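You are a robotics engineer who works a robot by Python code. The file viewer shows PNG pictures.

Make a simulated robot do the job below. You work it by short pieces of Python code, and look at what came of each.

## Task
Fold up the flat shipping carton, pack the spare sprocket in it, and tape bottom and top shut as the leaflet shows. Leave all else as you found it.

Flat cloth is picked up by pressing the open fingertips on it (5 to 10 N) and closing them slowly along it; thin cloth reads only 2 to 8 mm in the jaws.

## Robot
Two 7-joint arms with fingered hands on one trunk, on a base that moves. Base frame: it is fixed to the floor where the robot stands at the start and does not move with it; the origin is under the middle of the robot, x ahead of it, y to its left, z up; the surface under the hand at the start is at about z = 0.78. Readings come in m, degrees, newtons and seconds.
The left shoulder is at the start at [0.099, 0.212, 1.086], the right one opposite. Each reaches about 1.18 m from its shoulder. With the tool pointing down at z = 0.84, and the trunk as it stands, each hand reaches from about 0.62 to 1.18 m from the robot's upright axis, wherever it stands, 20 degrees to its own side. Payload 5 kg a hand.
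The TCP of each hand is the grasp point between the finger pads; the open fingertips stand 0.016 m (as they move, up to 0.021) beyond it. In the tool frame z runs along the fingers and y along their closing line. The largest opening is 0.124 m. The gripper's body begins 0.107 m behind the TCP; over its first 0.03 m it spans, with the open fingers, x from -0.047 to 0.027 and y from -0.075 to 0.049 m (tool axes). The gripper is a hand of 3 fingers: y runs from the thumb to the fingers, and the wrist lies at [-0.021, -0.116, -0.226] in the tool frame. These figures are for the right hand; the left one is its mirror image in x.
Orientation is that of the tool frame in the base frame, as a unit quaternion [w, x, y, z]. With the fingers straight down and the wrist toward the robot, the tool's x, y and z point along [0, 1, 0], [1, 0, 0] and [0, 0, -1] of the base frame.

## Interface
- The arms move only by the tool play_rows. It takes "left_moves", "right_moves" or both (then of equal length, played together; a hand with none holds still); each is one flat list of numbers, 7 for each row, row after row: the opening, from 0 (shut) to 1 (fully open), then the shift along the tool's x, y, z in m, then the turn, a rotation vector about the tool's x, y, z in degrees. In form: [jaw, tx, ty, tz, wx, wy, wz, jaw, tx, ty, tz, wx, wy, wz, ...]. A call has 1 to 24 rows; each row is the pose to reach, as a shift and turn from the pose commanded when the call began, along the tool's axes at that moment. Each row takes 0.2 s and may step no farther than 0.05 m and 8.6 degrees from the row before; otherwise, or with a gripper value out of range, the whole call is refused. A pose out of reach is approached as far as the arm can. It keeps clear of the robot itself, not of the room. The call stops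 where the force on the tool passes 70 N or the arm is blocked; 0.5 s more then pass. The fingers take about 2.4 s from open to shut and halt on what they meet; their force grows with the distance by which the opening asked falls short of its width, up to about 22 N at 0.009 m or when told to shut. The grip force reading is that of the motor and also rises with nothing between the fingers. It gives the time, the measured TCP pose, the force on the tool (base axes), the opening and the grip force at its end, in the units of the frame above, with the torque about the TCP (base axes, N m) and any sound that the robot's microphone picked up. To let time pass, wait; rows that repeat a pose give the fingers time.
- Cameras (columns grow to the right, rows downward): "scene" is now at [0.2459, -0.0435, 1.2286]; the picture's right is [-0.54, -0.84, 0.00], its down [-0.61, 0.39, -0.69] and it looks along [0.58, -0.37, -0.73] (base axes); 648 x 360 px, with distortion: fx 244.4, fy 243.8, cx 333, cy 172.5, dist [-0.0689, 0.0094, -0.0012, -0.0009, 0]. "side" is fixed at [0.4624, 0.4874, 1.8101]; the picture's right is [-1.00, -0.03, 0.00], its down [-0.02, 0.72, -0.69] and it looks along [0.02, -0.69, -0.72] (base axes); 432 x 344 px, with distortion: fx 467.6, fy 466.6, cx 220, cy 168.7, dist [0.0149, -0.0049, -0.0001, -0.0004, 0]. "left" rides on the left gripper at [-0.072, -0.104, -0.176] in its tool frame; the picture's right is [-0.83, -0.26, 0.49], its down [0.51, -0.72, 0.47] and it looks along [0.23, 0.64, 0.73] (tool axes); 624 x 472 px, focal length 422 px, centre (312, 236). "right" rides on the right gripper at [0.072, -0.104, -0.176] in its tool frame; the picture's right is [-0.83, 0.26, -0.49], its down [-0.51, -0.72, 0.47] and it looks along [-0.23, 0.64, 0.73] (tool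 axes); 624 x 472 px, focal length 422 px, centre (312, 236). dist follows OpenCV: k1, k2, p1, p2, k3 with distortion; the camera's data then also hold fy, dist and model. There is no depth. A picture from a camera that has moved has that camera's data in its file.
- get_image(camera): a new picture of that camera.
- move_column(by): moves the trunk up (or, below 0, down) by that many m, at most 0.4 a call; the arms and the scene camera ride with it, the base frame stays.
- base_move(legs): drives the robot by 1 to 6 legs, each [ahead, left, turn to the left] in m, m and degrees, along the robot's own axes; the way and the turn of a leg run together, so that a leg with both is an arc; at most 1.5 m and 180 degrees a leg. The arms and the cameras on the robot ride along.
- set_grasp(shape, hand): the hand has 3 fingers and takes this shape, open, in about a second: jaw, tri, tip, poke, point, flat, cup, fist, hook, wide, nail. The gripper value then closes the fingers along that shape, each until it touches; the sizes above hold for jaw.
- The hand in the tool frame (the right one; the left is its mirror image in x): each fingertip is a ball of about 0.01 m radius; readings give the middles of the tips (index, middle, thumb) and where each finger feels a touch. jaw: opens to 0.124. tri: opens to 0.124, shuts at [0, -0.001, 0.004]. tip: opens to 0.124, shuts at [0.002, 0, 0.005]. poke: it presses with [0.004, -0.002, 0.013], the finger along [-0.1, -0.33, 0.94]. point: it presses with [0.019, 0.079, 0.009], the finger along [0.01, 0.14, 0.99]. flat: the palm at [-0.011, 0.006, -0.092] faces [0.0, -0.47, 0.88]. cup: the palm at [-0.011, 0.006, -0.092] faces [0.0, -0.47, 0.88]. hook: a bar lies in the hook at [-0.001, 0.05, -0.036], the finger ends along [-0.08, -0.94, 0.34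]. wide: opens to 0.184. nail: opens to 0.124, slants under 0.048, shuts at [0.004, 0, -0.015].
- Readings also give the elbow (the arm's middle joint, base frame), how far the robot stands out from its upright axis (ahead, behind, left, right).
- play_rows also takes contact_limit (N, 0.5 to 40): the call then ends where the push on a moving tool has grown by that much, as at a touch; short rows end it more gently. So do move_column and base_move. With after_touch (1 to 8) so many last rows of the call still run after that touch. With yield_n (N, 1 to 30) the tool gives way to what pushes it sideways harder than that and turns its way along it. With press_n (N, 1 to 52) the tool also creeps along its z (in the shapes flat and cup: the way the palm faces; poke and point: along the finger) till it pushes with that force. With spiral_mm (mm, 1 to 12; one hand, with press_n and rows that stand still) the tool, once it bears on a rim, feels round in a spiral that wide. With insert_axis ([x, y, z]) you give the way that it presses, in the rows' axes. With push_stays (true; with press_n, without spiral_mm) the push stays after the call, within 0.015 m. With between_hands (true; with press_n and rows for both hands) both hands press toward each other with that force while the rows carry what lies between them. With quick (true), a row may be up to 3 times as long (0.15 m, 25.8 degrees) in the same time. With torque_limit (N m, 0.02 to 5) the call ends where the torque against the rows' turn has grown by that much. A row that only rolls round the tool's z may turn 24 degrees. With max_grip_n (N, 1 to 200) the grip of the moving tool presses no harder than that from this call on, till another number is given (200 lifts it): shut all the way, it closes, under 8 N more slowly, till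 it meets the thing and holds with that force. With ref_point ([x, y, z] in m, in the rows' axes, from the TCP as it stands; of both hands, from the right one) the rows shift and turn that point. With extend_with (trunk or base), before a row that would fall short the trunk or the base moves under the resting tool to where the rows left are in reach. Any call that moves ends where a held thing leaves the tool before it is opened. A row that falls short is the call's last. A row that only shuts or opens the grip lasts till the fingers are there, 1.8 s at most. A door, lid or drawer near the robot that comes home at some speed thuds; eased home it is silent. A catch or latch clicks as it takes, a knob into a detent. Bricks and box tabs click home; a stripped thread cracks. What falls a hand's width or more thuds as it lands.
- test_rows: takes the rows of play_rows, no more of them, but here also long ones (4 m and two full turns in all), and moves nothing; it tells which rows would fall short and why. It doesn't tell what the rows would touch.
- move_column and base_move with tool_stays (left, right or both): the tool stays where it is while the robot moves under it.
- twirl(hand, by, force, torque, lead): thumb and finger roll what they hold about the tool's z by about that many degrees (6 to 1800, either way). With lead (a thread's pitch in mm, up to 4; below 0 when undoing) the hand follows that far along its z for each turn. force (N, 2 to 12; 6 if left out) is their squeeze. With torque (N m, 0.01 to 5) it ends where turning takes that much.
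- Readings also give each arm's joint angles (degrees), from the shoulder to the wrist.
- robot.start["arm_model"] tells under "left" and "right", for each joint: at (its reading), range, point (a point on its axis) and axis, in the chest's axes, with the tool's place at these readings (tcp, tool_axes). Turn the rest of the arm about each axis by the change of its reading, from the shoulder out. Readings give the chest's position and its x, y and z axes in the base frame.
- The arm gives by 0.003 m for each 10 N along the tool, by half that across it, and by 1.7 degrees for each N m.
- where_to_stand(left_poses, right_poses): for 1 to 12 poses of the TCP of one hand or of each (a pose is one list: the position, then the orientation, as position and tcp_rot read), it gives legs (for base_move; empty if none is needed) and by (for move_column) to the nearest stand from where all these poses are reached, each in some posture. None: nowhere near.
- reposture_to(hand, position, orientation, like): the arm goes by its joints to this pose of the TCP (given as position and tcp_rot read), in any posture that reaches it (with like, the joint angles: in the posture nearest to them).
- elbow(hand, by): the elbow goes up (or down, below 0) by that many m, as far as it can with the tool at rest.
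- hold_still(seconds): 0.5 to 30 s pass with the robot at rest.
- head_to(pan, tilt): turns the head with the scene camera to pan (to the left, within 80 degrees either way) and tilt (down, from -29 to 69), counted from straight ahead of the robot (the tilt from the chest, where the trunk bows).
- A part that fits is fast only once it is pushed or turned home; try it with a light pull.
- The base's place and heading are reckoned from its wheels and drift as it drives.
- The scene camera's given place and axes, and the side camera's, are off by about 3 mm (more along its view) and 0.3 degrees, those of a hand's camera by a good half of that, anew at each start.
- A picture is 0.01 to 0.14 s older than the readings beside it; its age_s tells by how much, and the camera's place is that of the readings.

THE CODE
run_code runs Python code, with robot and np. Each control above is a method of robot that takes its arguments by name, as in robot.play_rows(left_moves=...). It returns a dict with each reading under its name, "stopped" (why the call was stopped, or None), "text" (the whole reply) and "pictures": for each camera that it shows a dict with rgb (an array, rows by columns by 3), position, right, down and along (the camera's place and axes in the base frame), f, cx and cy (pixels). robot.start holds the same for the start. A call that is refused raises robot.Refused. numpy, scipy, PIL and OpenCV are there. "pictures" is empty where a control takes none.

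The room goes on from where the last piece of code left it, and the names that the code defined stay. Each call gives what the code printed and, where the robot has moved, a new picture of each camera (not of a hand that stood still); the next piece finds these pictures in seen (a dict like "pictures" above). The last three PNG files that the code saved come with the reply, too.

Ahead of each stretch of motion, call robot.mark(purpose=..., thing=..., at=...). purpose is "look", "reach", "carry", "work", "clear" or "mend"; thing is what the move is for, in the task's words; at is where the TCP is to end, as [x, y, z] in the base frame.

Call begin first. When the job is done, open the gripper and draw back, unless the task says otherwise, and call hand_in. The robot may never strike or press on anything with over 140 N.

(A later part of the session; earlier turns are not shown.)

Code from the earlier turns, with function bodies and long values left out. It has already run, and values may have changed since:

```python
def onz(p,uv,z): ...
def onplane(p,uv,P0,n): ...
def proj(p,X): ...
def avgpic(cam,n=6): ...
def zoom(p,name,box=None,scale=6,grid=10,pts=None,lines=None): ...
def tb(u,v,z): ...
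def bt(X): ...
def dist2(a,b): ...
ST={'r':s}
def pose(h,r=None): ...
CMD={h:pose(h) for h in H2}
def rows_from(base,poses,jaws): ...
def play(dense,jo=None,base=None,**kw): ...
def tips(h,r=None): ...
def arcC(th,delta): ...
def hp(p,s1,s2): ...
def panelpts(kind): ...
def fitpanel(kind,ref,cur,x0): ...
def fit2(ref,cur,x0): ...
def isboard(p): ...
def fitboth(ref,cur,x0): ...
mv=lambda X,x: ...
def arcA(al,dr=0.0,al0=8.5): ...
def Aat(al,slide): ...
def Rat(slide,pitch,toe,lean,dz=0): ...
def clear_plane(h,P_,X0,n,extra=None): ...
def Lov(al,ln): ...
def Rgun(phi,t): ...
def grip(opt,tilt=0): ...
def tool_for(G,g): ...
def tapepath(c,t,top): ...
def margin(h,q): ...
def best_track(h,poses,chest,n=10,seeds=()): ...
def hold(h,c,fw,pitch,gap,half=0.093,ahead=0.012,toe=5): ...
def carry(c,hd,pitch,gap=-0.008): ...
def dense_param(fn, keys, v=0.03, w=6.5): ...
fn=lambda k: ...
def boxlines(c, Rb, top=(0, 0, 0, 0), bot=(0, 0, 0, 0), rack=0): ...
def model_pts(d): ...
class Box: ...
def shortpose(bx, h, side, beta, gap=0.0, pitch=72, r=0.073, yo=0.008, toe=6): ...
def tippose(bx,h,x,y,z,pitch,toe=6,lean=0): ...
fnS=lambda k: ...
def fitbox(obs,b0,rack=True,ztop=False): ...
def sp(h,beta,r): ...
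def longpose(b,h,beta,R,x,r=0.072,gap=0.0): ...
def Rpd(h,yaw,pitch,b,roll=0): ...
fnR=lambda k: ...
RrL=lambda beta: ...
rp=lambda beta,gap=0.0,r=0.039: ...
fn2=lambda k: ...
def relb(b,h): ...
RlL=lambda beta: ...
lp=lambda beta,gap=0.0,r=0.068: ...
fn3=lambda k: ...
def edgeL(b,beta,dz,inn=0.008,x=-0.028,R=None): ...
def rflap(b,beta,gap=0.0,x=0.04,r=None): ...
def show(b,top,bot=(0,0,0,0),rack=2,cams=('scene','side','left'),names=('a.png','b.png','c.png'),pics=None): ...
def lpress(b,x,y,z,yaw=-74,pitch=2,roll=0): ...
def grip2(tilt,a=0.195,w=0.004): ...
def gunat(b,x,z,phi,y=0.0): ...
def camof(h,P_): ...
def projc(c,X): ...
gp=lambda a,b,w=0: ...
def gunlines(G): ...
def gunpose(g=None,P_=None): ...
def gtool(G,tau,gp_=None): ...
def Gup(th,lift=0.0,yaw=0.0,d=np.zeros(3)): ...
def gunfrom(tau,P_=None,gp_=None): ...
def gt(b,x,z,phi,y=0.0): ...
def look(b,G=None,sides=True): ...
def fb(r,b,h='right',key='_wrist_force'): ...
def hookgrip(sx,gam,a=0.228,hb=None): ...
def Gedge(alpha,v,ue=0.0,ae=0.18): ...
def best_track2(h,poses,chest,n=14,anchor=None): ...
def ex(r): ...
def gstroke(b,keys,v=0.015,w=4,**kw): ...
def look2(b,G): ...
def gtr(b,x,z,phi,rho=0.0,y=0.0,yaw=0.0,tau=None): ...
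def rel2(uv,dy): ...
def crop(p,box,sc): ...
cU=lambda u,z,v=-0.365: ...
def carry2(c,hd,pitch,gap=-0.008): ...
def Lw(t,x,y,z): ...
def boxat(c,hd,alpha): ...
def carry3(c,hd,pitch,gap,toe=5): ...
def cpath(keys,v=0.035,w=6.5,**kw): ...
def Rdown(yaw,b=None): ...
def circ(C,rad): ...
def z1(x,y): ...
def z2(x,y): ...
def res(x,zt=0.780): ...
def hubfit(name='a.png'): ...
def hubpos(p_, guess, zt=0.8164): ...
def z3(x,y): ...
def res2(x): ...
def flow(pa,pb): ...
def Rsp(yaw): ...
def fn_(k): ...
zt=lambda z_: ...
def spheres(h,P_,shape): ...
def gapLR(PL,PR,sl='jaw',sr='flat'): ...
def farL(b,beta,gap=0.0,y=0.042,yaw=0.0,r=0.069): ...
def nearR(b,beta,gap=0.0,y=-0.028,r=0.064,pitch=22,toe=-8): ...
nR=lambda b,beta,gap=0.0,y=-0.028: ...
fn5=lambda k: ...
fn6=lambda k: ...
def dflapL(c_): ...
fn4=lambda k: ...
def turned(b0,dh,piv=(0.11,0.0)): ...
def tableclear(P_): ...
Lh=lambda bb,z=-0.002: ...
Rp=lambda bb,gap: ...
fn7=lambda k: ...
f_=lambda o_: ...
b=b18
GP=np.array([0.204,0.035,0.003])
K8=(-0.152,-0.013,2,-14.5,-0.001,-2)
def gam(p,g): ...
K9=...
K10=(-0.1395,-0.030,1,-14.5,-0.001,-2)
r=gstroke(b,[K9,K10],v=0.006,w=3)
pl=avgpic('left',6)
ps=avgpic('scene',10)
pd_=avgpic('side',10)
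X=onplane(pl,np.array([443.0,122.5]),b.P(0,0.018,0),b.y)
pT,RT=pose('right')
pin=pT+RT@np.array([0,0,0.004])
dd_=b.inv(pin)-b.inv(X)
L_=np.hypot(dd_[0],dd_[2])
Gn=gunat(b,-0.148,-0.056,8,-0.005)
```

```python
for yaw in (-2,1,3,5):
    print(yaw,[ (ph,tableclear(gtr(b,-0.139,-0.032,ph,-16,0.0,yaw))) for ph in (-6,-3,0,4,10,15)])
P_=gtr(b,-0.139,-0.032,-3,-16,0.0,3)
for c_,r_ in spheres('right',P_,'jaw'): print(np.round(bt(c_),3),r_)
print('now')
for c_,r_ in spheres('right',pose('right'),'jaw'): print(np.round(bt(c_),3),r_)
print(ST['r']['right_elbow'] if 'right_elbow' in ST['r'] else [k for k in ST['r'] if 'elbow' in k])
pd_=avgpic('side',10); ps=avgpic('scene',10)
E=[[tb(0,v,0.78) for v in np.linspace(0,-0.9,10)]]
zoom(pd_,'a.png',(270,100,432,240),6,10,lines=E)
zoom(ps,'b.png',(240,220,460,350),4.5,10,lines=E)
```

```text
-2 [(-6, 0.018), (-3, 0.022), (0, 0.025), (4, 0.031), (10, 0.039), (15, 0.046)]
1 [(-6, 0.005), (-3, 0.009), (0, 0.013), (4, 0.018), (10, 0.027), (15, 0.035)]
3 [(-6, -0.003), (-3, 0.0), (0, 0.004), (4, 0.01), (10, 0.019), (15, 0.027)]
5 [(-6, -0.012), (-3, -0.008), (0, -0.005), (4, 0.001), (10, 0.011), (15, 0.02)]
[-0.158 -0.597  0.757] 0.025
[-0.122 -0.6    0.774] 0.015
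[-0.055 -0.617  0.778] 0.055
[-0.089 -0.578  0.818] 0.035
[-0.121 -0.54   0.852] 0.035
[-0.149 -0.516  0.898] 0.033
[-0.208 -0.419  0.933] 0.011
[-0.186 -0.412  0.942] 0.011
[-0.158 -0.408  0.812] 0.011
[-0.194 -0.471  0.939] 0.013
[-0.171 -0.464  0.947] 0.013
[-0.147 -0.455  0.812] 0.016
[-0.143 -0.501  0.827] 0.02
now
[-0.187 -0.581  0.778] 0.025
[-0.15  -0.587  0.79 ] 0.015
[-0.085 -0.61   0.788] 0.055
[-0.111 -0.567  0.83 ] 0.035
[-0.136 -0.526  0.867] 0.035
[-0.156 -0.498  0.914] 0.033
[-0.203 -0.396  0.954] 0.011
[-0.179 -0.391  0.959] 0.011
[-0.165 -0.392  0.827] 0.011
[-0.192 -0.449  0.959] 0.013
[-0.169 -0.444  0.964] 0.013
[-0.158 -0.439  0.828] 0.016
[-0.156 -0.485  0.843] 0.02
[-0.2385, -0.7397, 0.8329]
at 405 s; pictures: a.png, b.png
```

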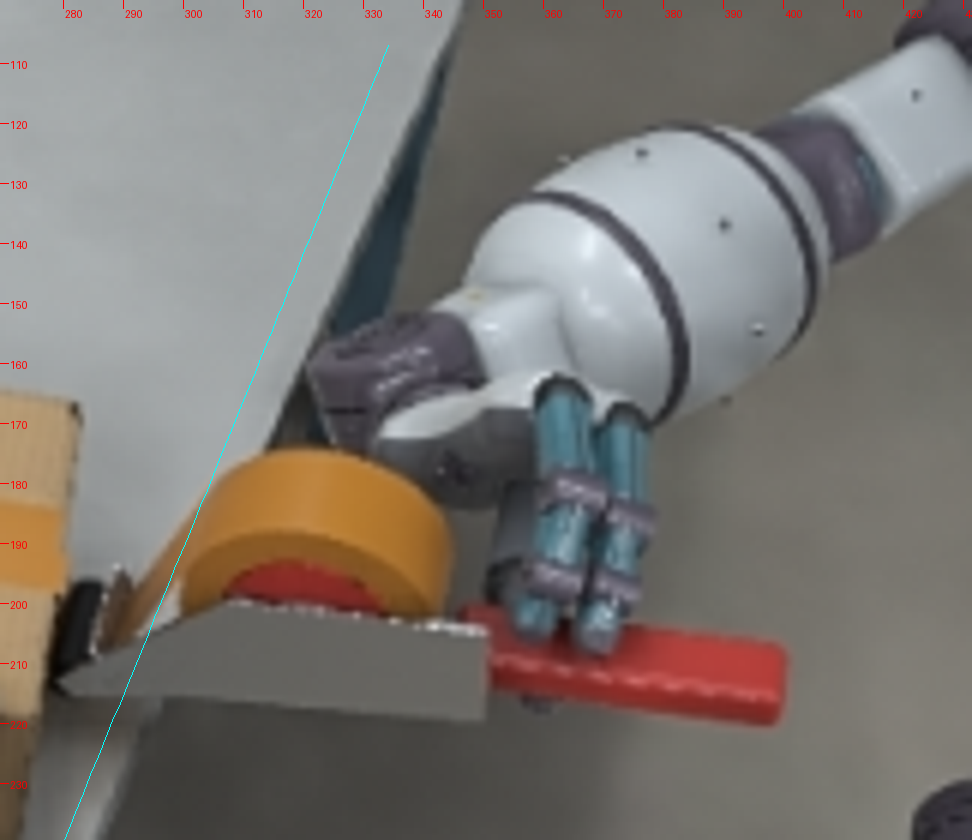

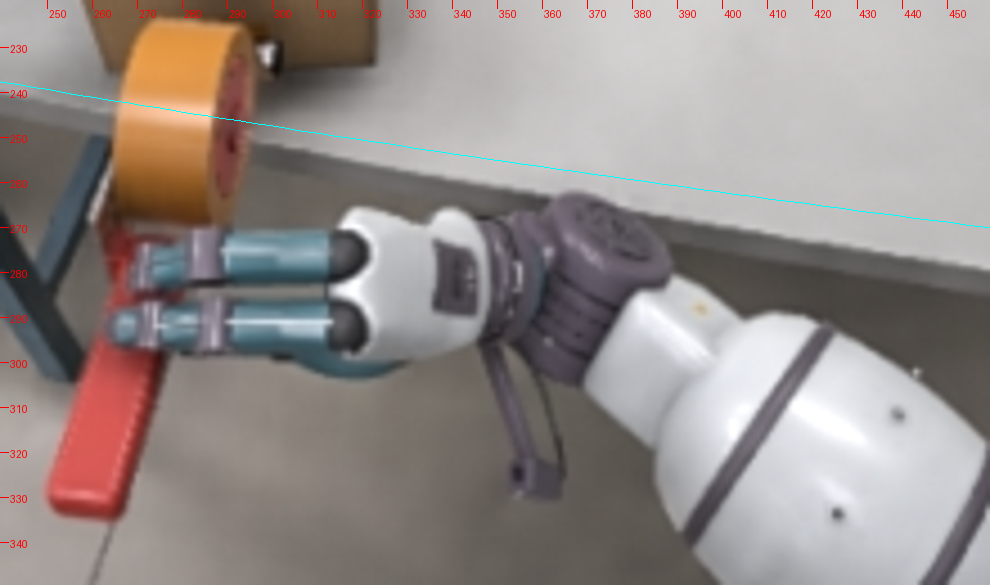

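```python
Kcut=(-0.147,-0.044,53,-15,-0.001,-2)
keys=[K10,(-0.150,-0.032,10,-15,-0.001,-2),(-0.154,-0.038,28,-14,-0.001,-2),(-0.152,-0.043,45,-13,-0.001,-2),Kcut]
print([tableclear(gtr(b,*k)) for k in keys])
d=dense_param(lambda k:{'right':gtr(b,*k)},keys,0.028,5.5); print(len(d['right']))
tr=robot.test_rows(right_moves=rows_from(CMD['right'],d['right'],[0]*len(d['right'])))['text']; print(tr[:60])
if tr.startswith('every row'):
    robot.mark(purpose='mend',thing='cutting the tape',at=[float(x) for x in gtr(b,*Kcut)[0]])
    r=play(d,None,{'right':CMD['right']}); print(fb(r,b),r['right_fingertips'],ex(r),r['right_joint angles'],dist2(pose('right'),CMD['right'])); print(fb(r,b,'left'))
    pl=avgpic('left',6); ps=avgpic('scene',8); pd_=avgpic('side',8)
    zoom(gam(pl,0.6),'c.png',(350,0,500,150),6.5,10)
    zoom(pd_,'b.png',(250,130,370,230),8,10,lines=gunlines(gunat(b,-0.147,-0.044,53,0)))
```

```text
[0.03, 0.051, 0.078, 0.096, 0.099]
11
every row is in reach
right fingertips at the last pose, as 
(array([-1. ,  0.4, -4.8]), array([0.001, 0.481, 0.08 ])) [[0.009, 0.0145, 0.0045], [-0.015, 0.0087, 0.001], [0.0026, -0.0239, 0.0033]] [('heard', 'snap'), ('stops so far', '1, the hardest at 72 N')] [38.0, 29.8, -45.0, 115.8, -1.9, 23.3, 83.9] (np.float64(0.002849873472714502), np.float64(0.644611928261321))
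(array([-0.33, -2.32, 20.4 ]), array([-1.929, -0.836, -0.17 ]))
at 408 s; pictures: scene, right, left, side, c.png, b.png
```

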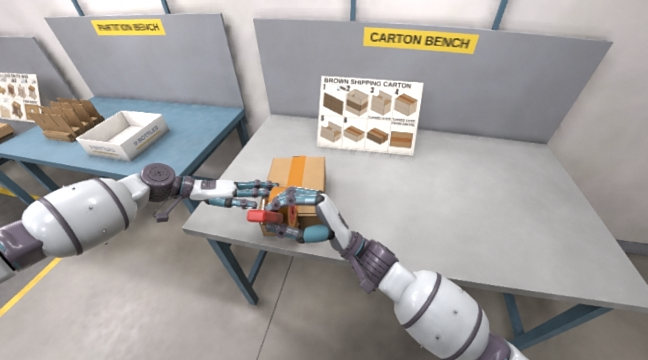

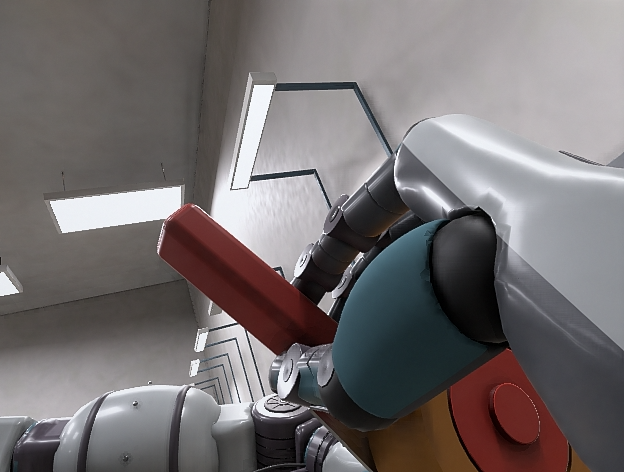

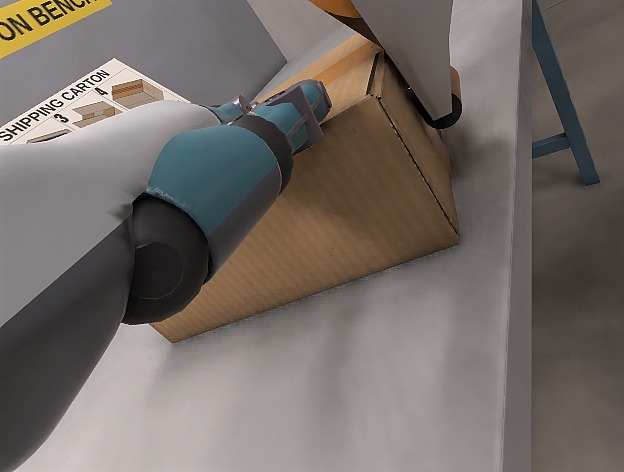

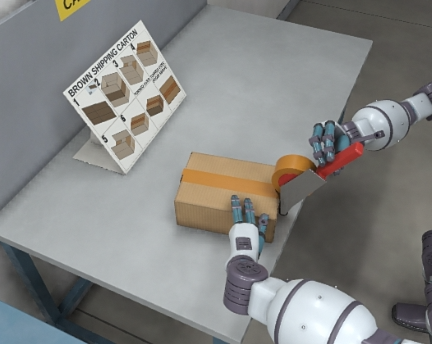

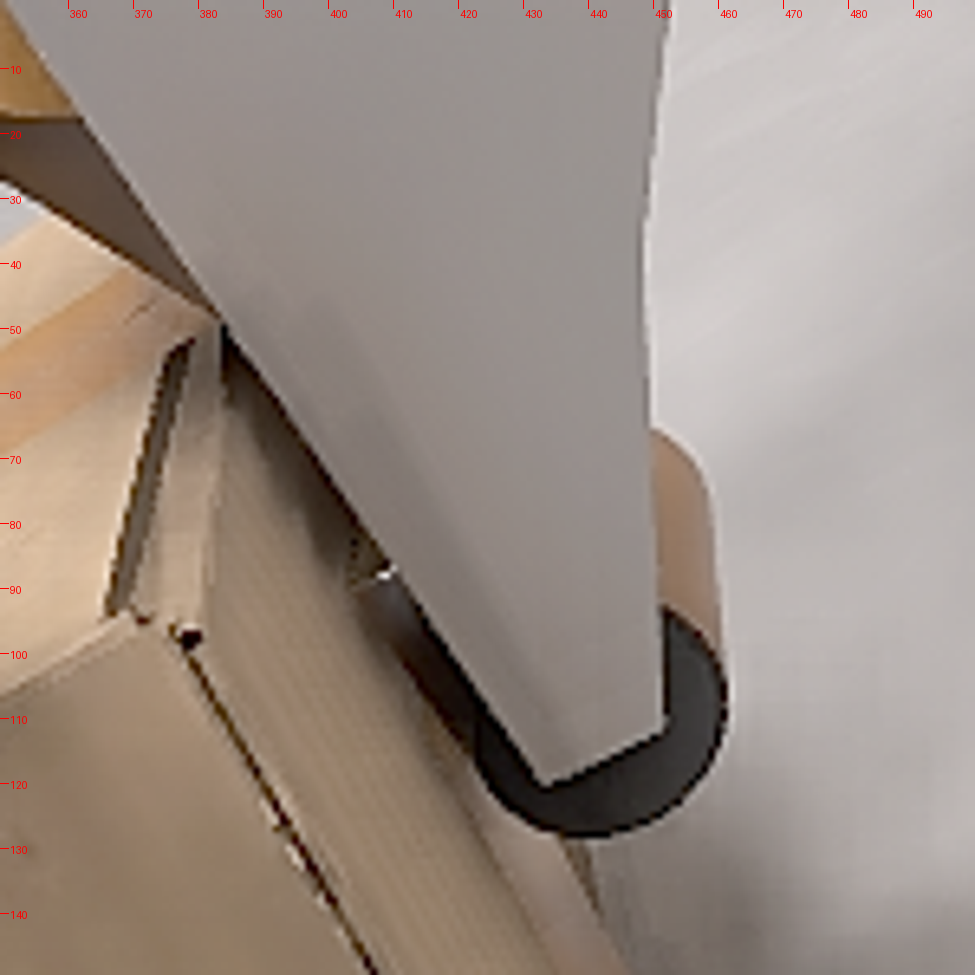

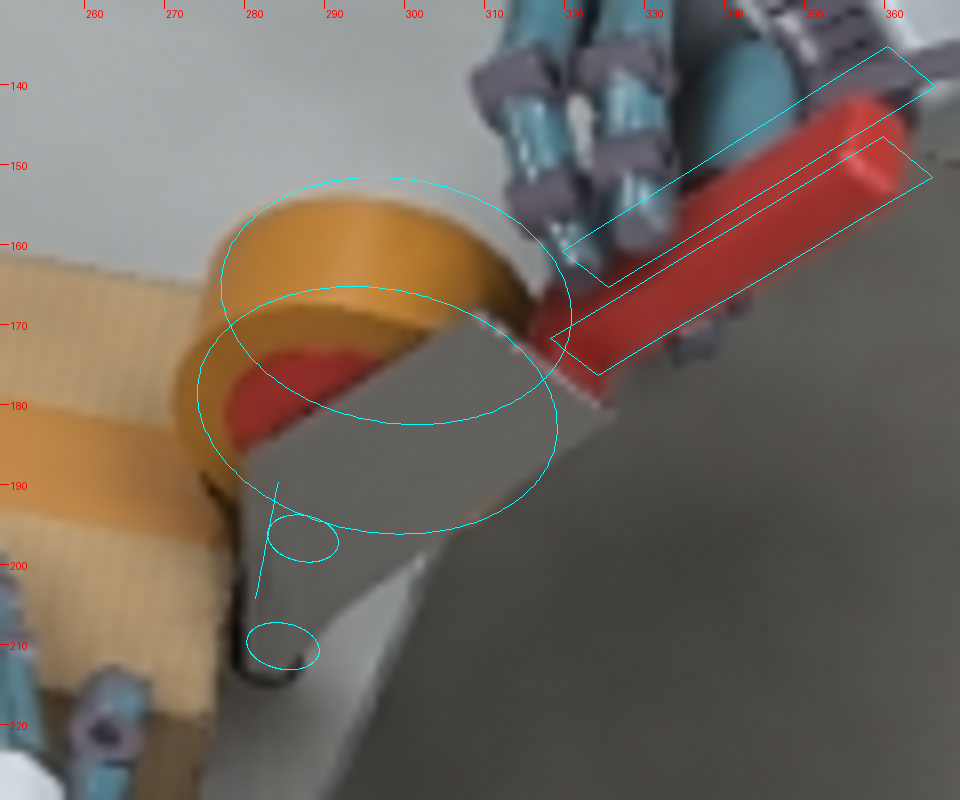

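```python
X=onplane(pl,np.array([441.8,109.0]),b.P(0,0.020,0),b.y); print('roller',np.round(b.inv(X),4))
Kc=(0.166,-0.052,91,-2,-0.008,0)
keysB=[Kcut,(-0.172,-0.022,55,-11,-0.004,-2),(-0.168,0.040,57,-9,-0.008,-1),(-0.09,0.066,61,-8,-0.012,0),(0.03,0.064,70,-6,-0.012,0),(0.15,0.044,88,-3,-0.010,0),(0.169,0.0,91,-2,-0.008,0),Kc]
dB=dense_param(lambda k:{'right':gtr(b,*k)},keysB,0.042,7); print(len(dB['right']))
tr=robot.test_rows(right_moves=rows_from(CMD['right'],dB['right'],[0]*len(dB['right'])))['text']; print(tr[:300])
if tr.startswith('every row'):
    robot.mark(purpose='mend',thing='tape on the top of the carton',at=[float(x) for x in gtr(b,*Kc)[0]])
    r=play(dB,None,{'right':CMD['right']}); print(fb(r,b),r['right_fingertips'],ex(r),r['right_joint angles'],dist2(pose('right'),CMD['right'])); print(fb(r,b,'left'),relb(b,'left'))
    ps=avgpic('scene',10); pd_=avgpic('side',8); pl=avgpic('left',6); pr=avgpic('right',4)
    zoom(gam(pl,0.6),'a.png',(350,0,500,200),5,10)
    zoom(pd_,'b.png',(130,70,260,210),7,10,lines=gunlines(gunat(b,0.166,-0.052,91,0)))
    zoom(gam(pr,0.7),'c.png',None,1.7,40,lines=gunlines(gunat(b,0.166,-0.052,91,0)))
```

```text
roller [-0.1514  0.02   -0.0491]
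17
every row is in reach
right fingertips at the last pose, as now bent (base frame): [[0.669, -0.396, 1.041], [0.663, -0.397, 1.016], [0.631, -0.388, 1.033]]
(array([ 0.36, -0.23, -4.4 ]), array([-0.043,  0.011,  0.   ])) [[0.0094, 0.0137, 0.0052], [-0.0155, 0.0106, 0.001], [-0.0022, -0.0232, 0.0039]] [('stops so far', '1, the hardest at 72 N')] [92.6, 20.8, -82.9, 58.8, 30.3, 21.3, 133.4] (np.float64(0.003512724628591695), np.float64(0.4321223716687894))
(array([-0.85, -1.3 , 19.5 ]), array([-1.975, -0.907, -0.25 ])) ('tips', [[-0.056, 0.0605, 0.0108], [-0.0222, 0.0574, 0.0105]], 'touch', [[-0.0564, 0.0607, 0.0032], [-0.0226, 0.0564, 0.0039], None])
at 412 s; pictures: scene, right, side, a.png, b.png, c.png
```

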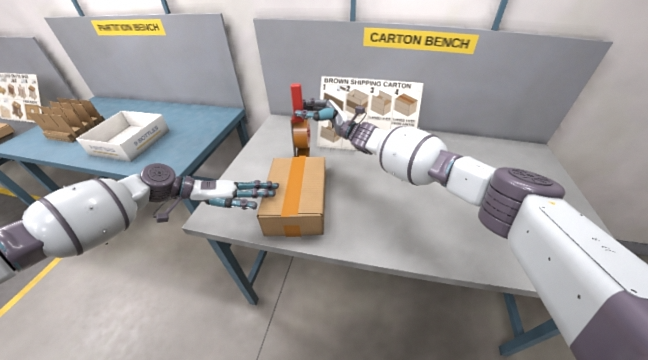

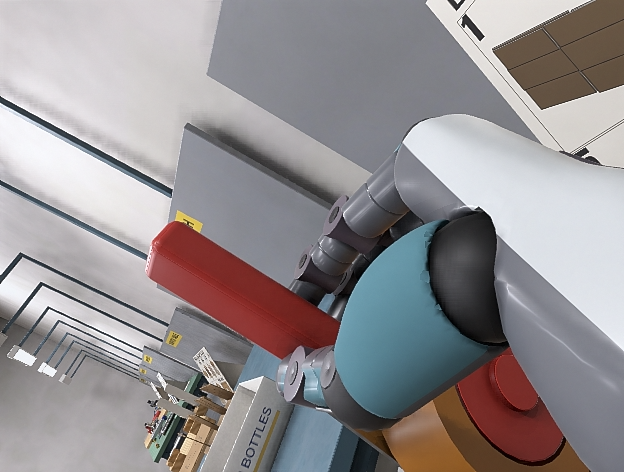

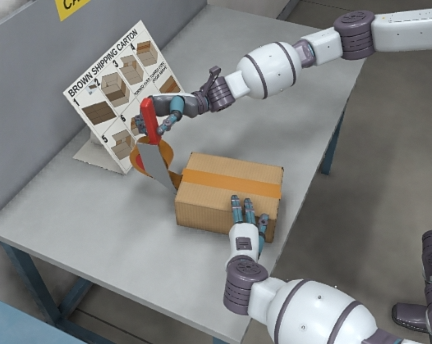

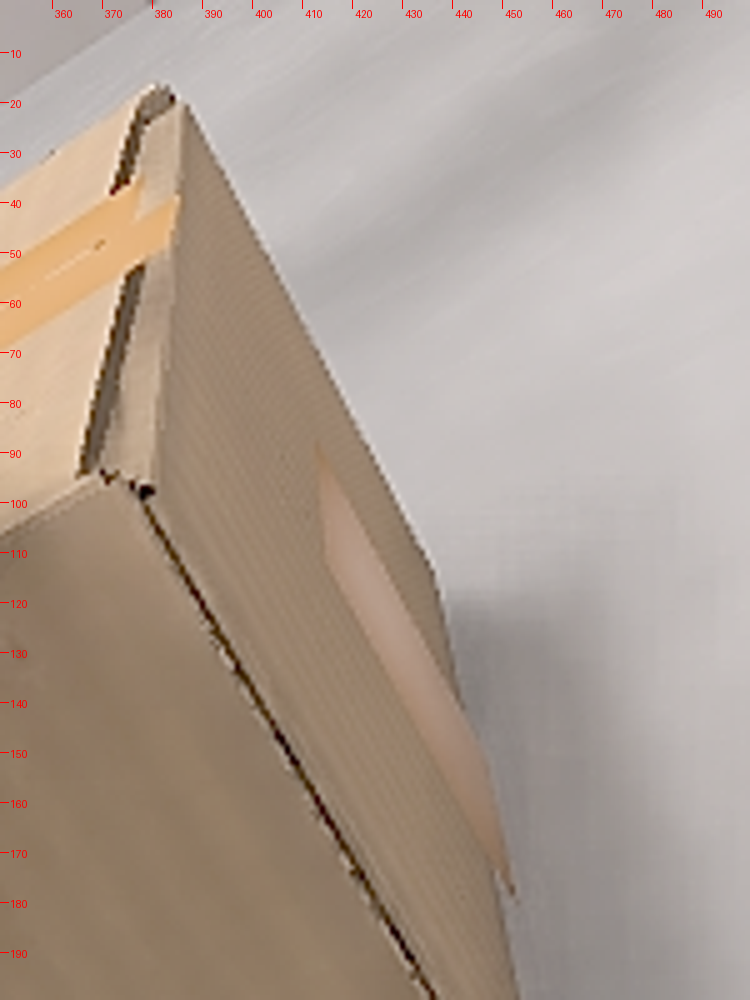

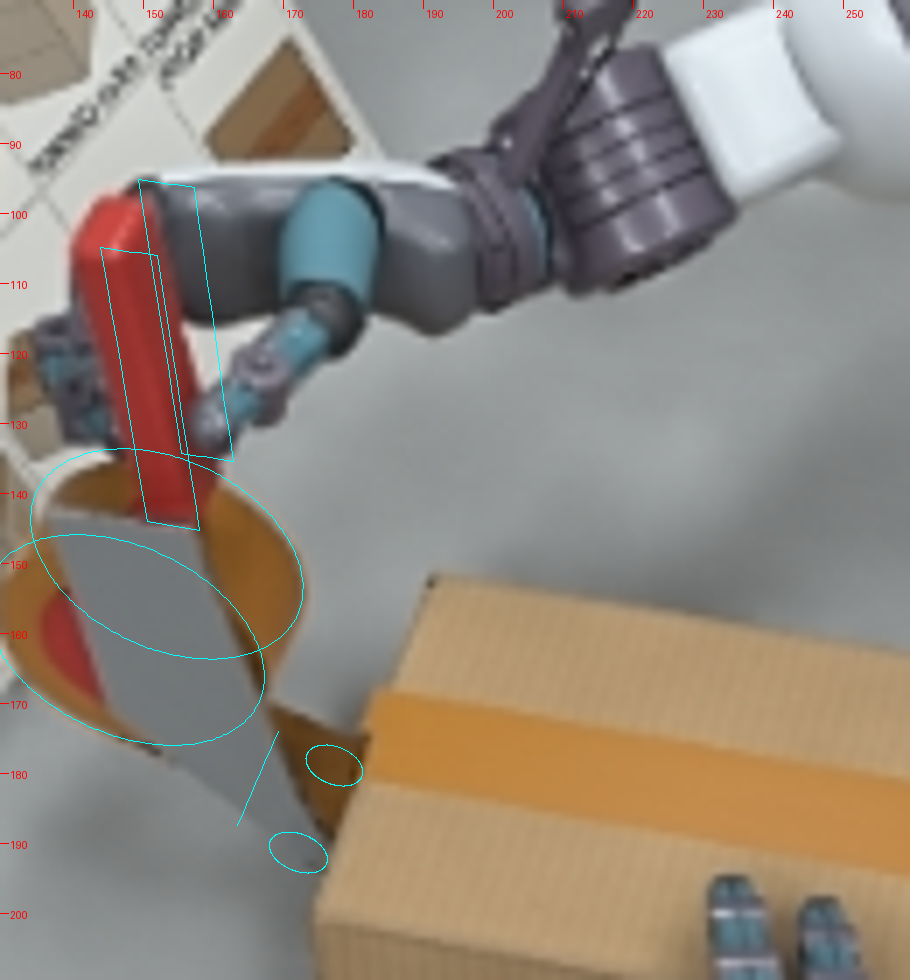

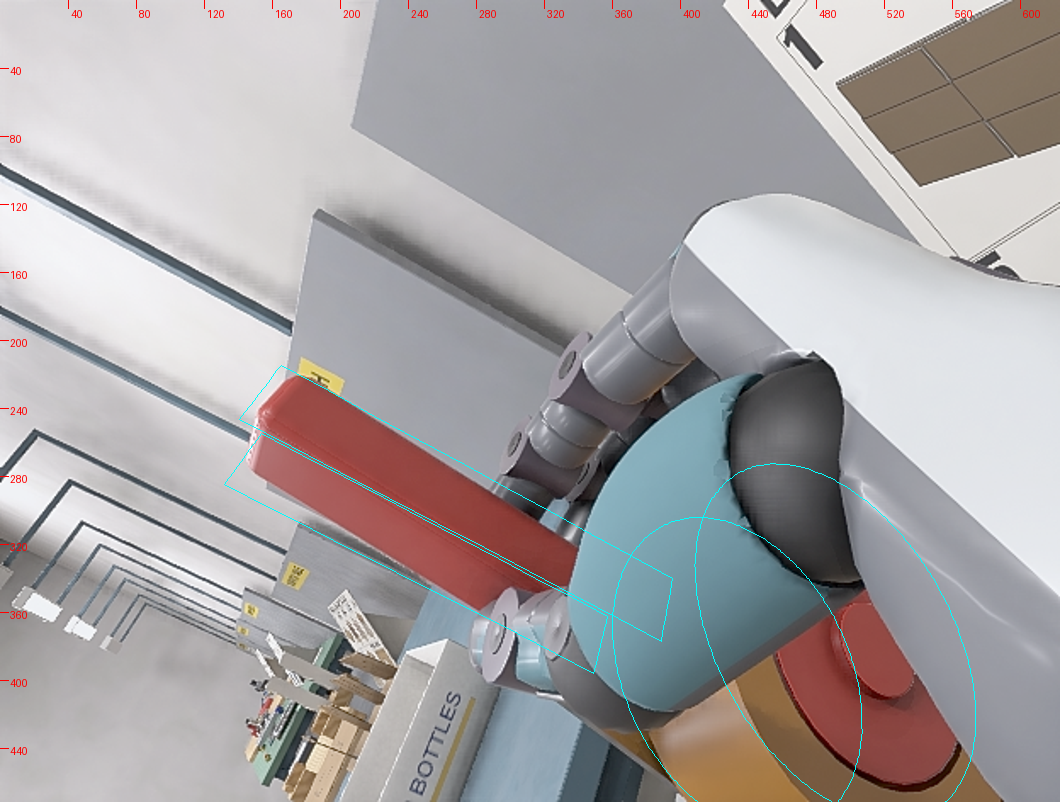

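```python
YO=-0.012
K2=(0.146,-0.050,88,21,YO)
robot.mark(purpose='work',thing='tape on the top of the carton',at=[float(x) for x in gtr(b,-0.137,-0.024,2,-17,-0.001,-2)[0]])
d=dense_param(lambda k:{'right':gtr(b,*k)},[Kc[:5],(0.154,-0.050,90,0,-0.009),(0.146,-0.050,89,8,-0.011),K2],0.012,4); d['right']+=[d['right'][-1]]*2
r=play(d,None,{'right':CMD['right']}); print(fb(r,b),fb(r,b,key='_mean force')[0],r['right_fingertips'],ex(r),r['right_joint angles'],dist2(pose('right'),CMD['right']))
print(fb(r,b,'left'))
pd_=avgpic('side',8); ps=avgpic('scene',8)
zoom(pd_,'b.png',(120,70,260,230),6,10,lines=gunlines(gunat(b,0.146,-0.050,88,0)))
zoom(ps,'a.png',(270,70,350,190),8,10,lines=gunlines(gunat(b,0.146,-0.050,88,0)))
```

```text
(array([ 4.87, -0.3 , -3.3 ]), array([-0.046, -0.705, -0.07 ])) [ 3.57  0.32 -4.2 ] [[0.0081, 0.0121, 0.0045], [-0.0151, 0.0189, 0.004], [-0.0065, -0.0224, 0.0043]] [('stops so far', '1, the hardest at 72 N')] [100.9, 27.0, -94.6, 71.9, 38.1, 9.5, 149.2] (np.float64(0.004844626682202278), np.float64(0.8386800303643965))
(array([-1.31, -2.01, 20.7 ]), array([-2.077, -0.908, -0.26 ]))
at 415 s; pictures: scene, right, side, b.png, a.png
```

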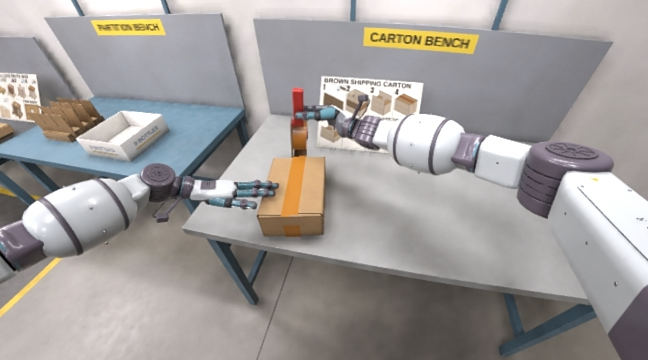

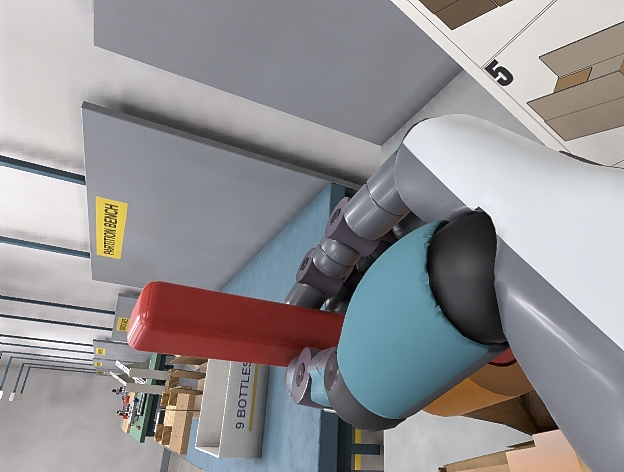

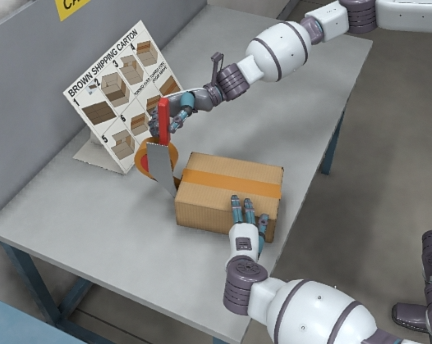

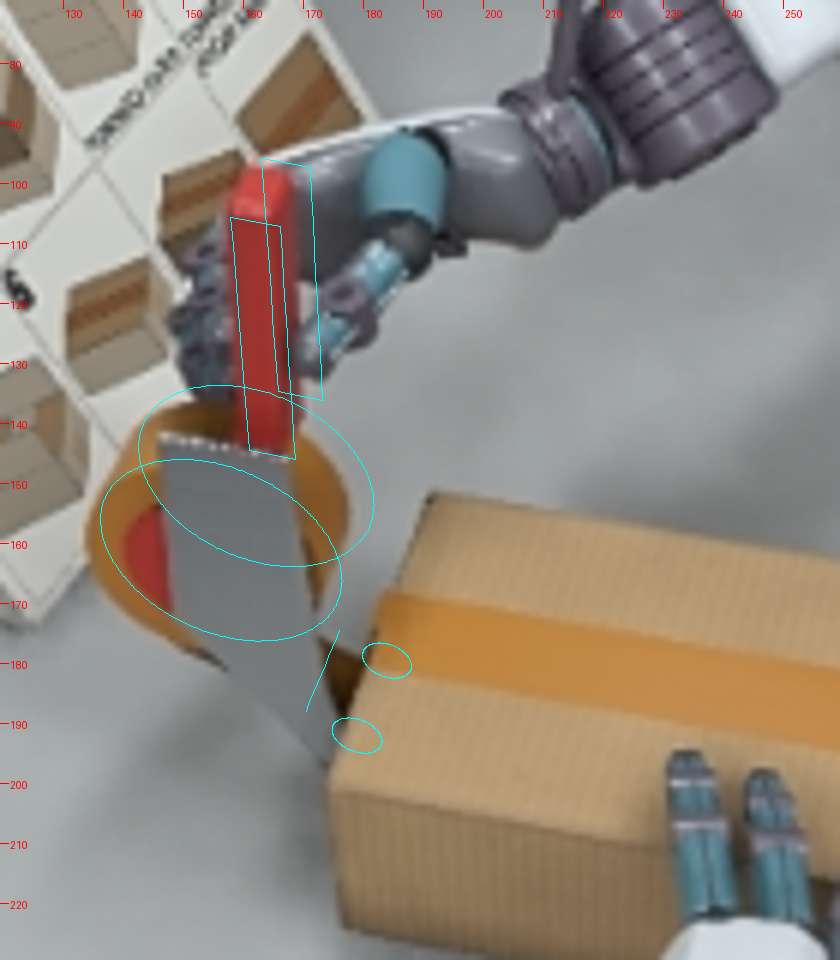

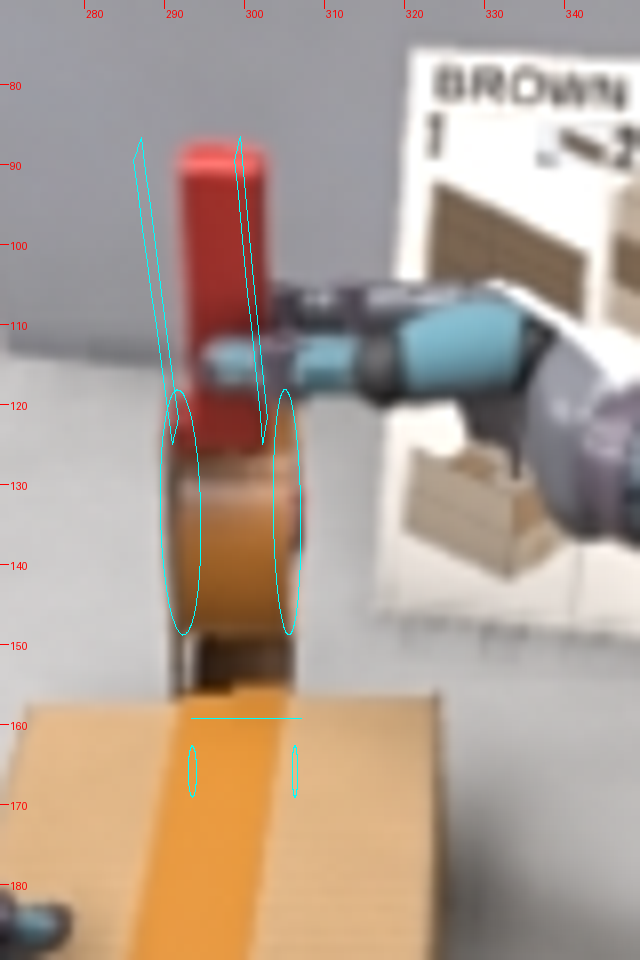

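```python
K2b=(0.145,-0.050,88,24.5,YO)
d={'right':[gtr(b,*K2b)]*3}
r=play(d,None,{'right':CMD['right']}); print(fb(r,b),fb(r,b,key='_mean force')[0],r['right_fingertips'],ex(r),r['right_joint angles'],dist2(pose('right'),CMD['right']))
pr=avgpic('right',5); zoom(gam(pr,0.6),'c.png',(420,330,624,472),5,20)
```

```text
(array([ 4.36, -0.31, -3.4 ]), array([-0.072, -0.823, -0.11 ])) [ 4.23 -0.1  -4.41] [[0.0081, 0.0121, 0.0045], [-0.0157, 0.0208, 0.0039], [-0.0059, -0.0218, 0.0034]] [('heard', 'rip'), ('stops so far', '1, the hardest at 72 N')] [102.8, 27.1, -97.2, 72.7, 39.5, 8.4, 152.1] (np.float64(0.005127305111767687), np.float64(1.2564887141646772))
at 416 s; pictures: scene, right, side, c.png
```

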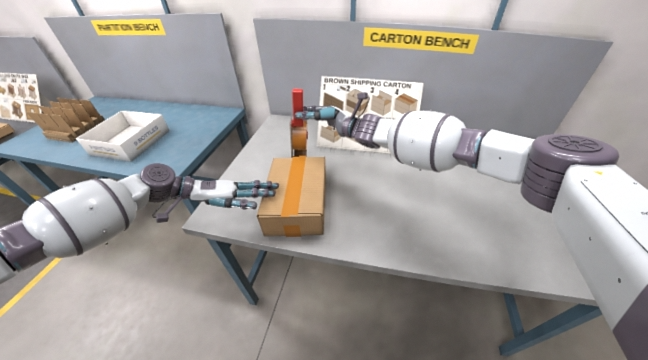

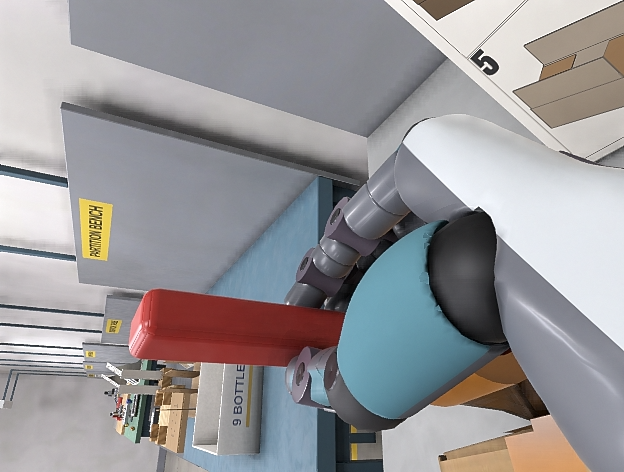

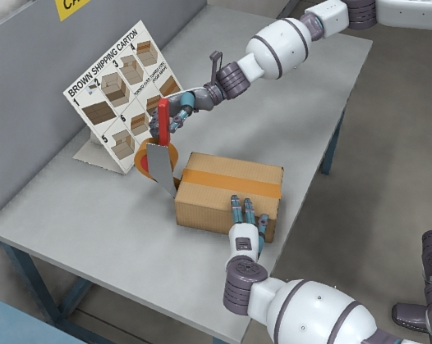

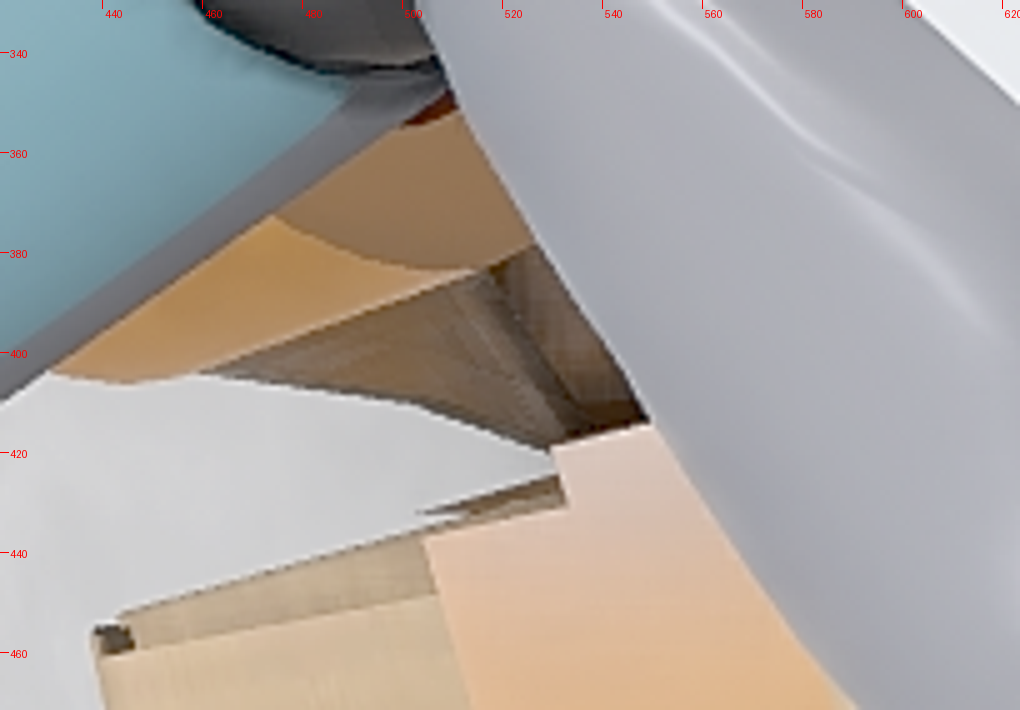

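```python
K3=(0.145,-0.008,87,25.5,YO)
r=gstroke(b,[K2b,(0.1448,-0.04,88,25.5,YO),K3],v=0.008); print(fb(r,b),r['right_fingertips'],ex(r))
if not r['stopped']:
    K4=(0.105,0.0145,56,18,-0.010)
    r=gstroke(b,[K3,(0.145,0.002,76,22,-0.012),(0.139,0.011,66,20.5,-0.012),(0.128,0.0145,59,19,-0.011),K4],v=0.013,w=4.5); print(fb(r,b),r['right_fingertips'],ex(r),r['right_joint angles'])
print(fb(r,b,'left'))
ps,pd_=look(b,gunat(b,0.105,0.0145,56,0.0))
```

```text
(array([ 3.92,  0.31, -5.1 ]), array([-0.034, -0.855, -0.08 ])) [[0.0081, 0.0121, 0.0045], [-0.015, 0.0221, 0.0051], [-0.0059, -0.0218, 0.0034]] [('heard', 'snap, rip, rip'), ('stops so far', '1, the hardest at 72 N')]
(array([ 0.03, -0.61,  5.1 ]), array([-0.021, -0.628, -0.01 ])) [[0.0077, 0.0131, 0.0046], [-0.0152, 0.0197, 0.0044], [-0.0019, -0.0221, 0.0039]] [('heard', 'rip'), ('stops so far', '1, the hardest at 72 N')] [70.8, 31.1, -57.7, 95.5, 21.7, 7.3, 111.9]
(array([ 0.3, -2.9, 20.2]), array([-1.894, -0.808, -0.21 ]))
at 421 s; pictures: scene, right, left, side, a.png, b.png
```

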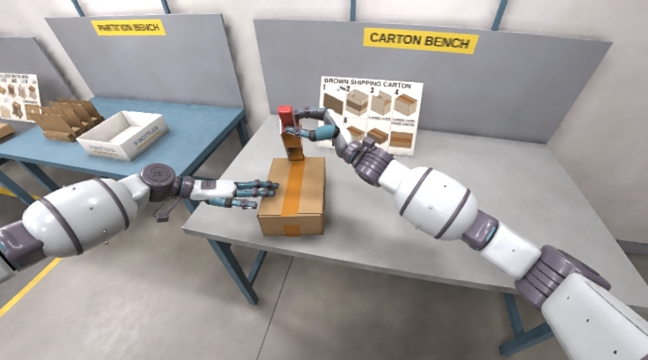

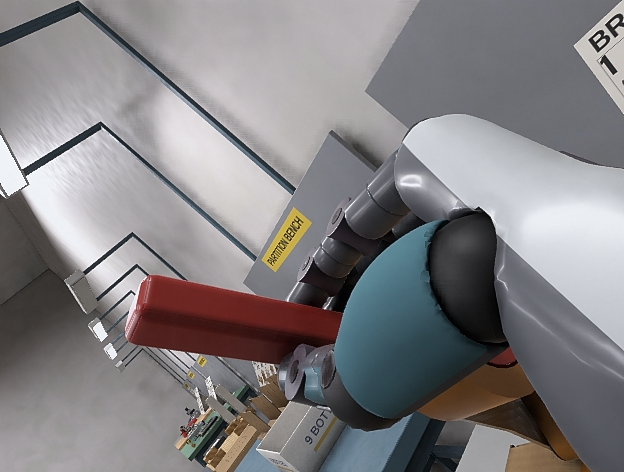

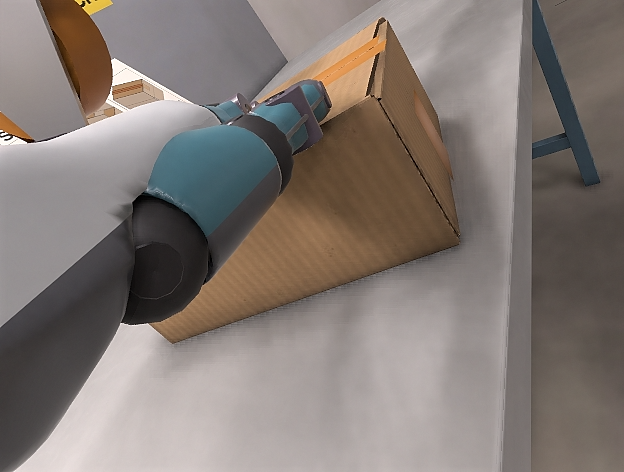

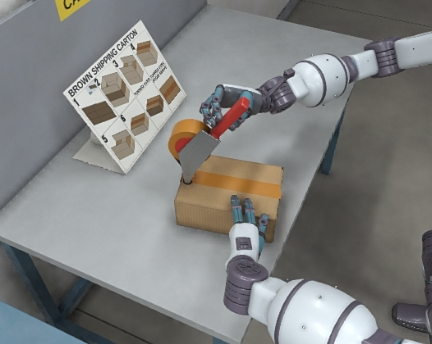

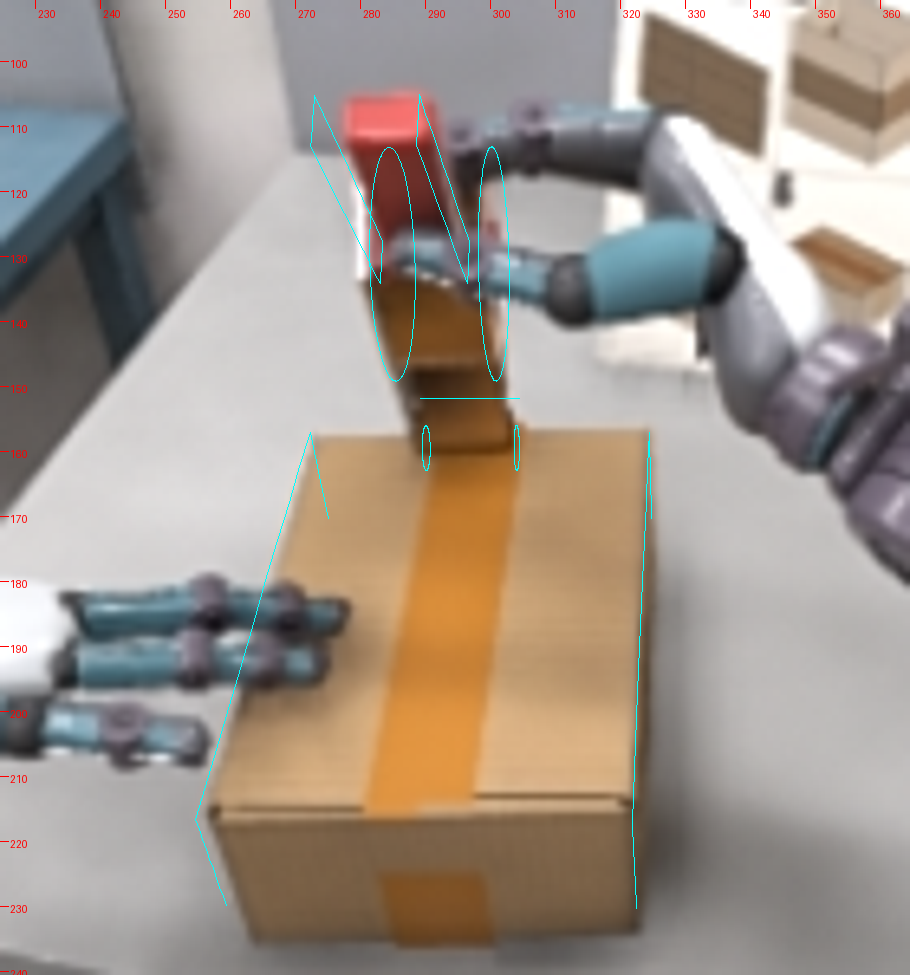

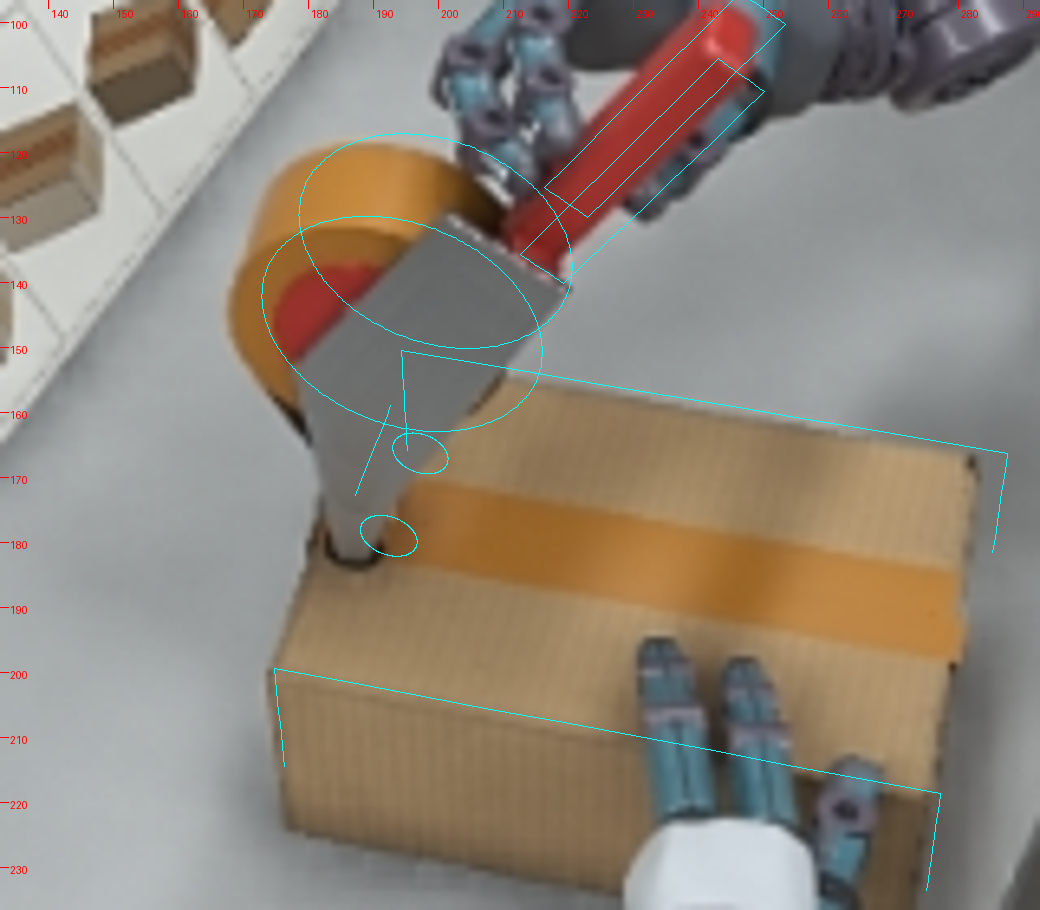

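```python
K6=(-0.106,0.015,53,16,-0.008,0)
r=gstroke(b,[K4+(0,),(0.02,0.015,56,17,-0.009,0),K6],v=0.016); print(fb(r,b),r['right_fingertips'],ex(r),r['right_joint angles'])
print(fb(r,b,'left'))
ps,pd_,pl=look2(b,gunat(b,-0.106,0.015,53,0.0))
zoom(gam(pl,0.6),'c.png',(290,0,420,130),8,10)
```

```text
(array([ 0.44, -0.62,  3.2 ]), array([ 0.006, -0.612, -0.06 ])) [[0.008, 0.0126, 0.0054], [-0.0145, 0.0192, 0.0051], [-0.0015, -0.0231, 0.0038]] [('heard', 'rip, rip, rip'), ('stops so far', '1, the hardest at 72 N')] [43.6, 33.0, -44.3, 125.0, 14.6, -3.7, 99.0]
(array([ 0.09, -1.41, 20.  ]), array([-2.018, -0.803, -0.16 ]))
at 424 s; pictures: scene, right, left, side, a.png, b.png, c.png
```

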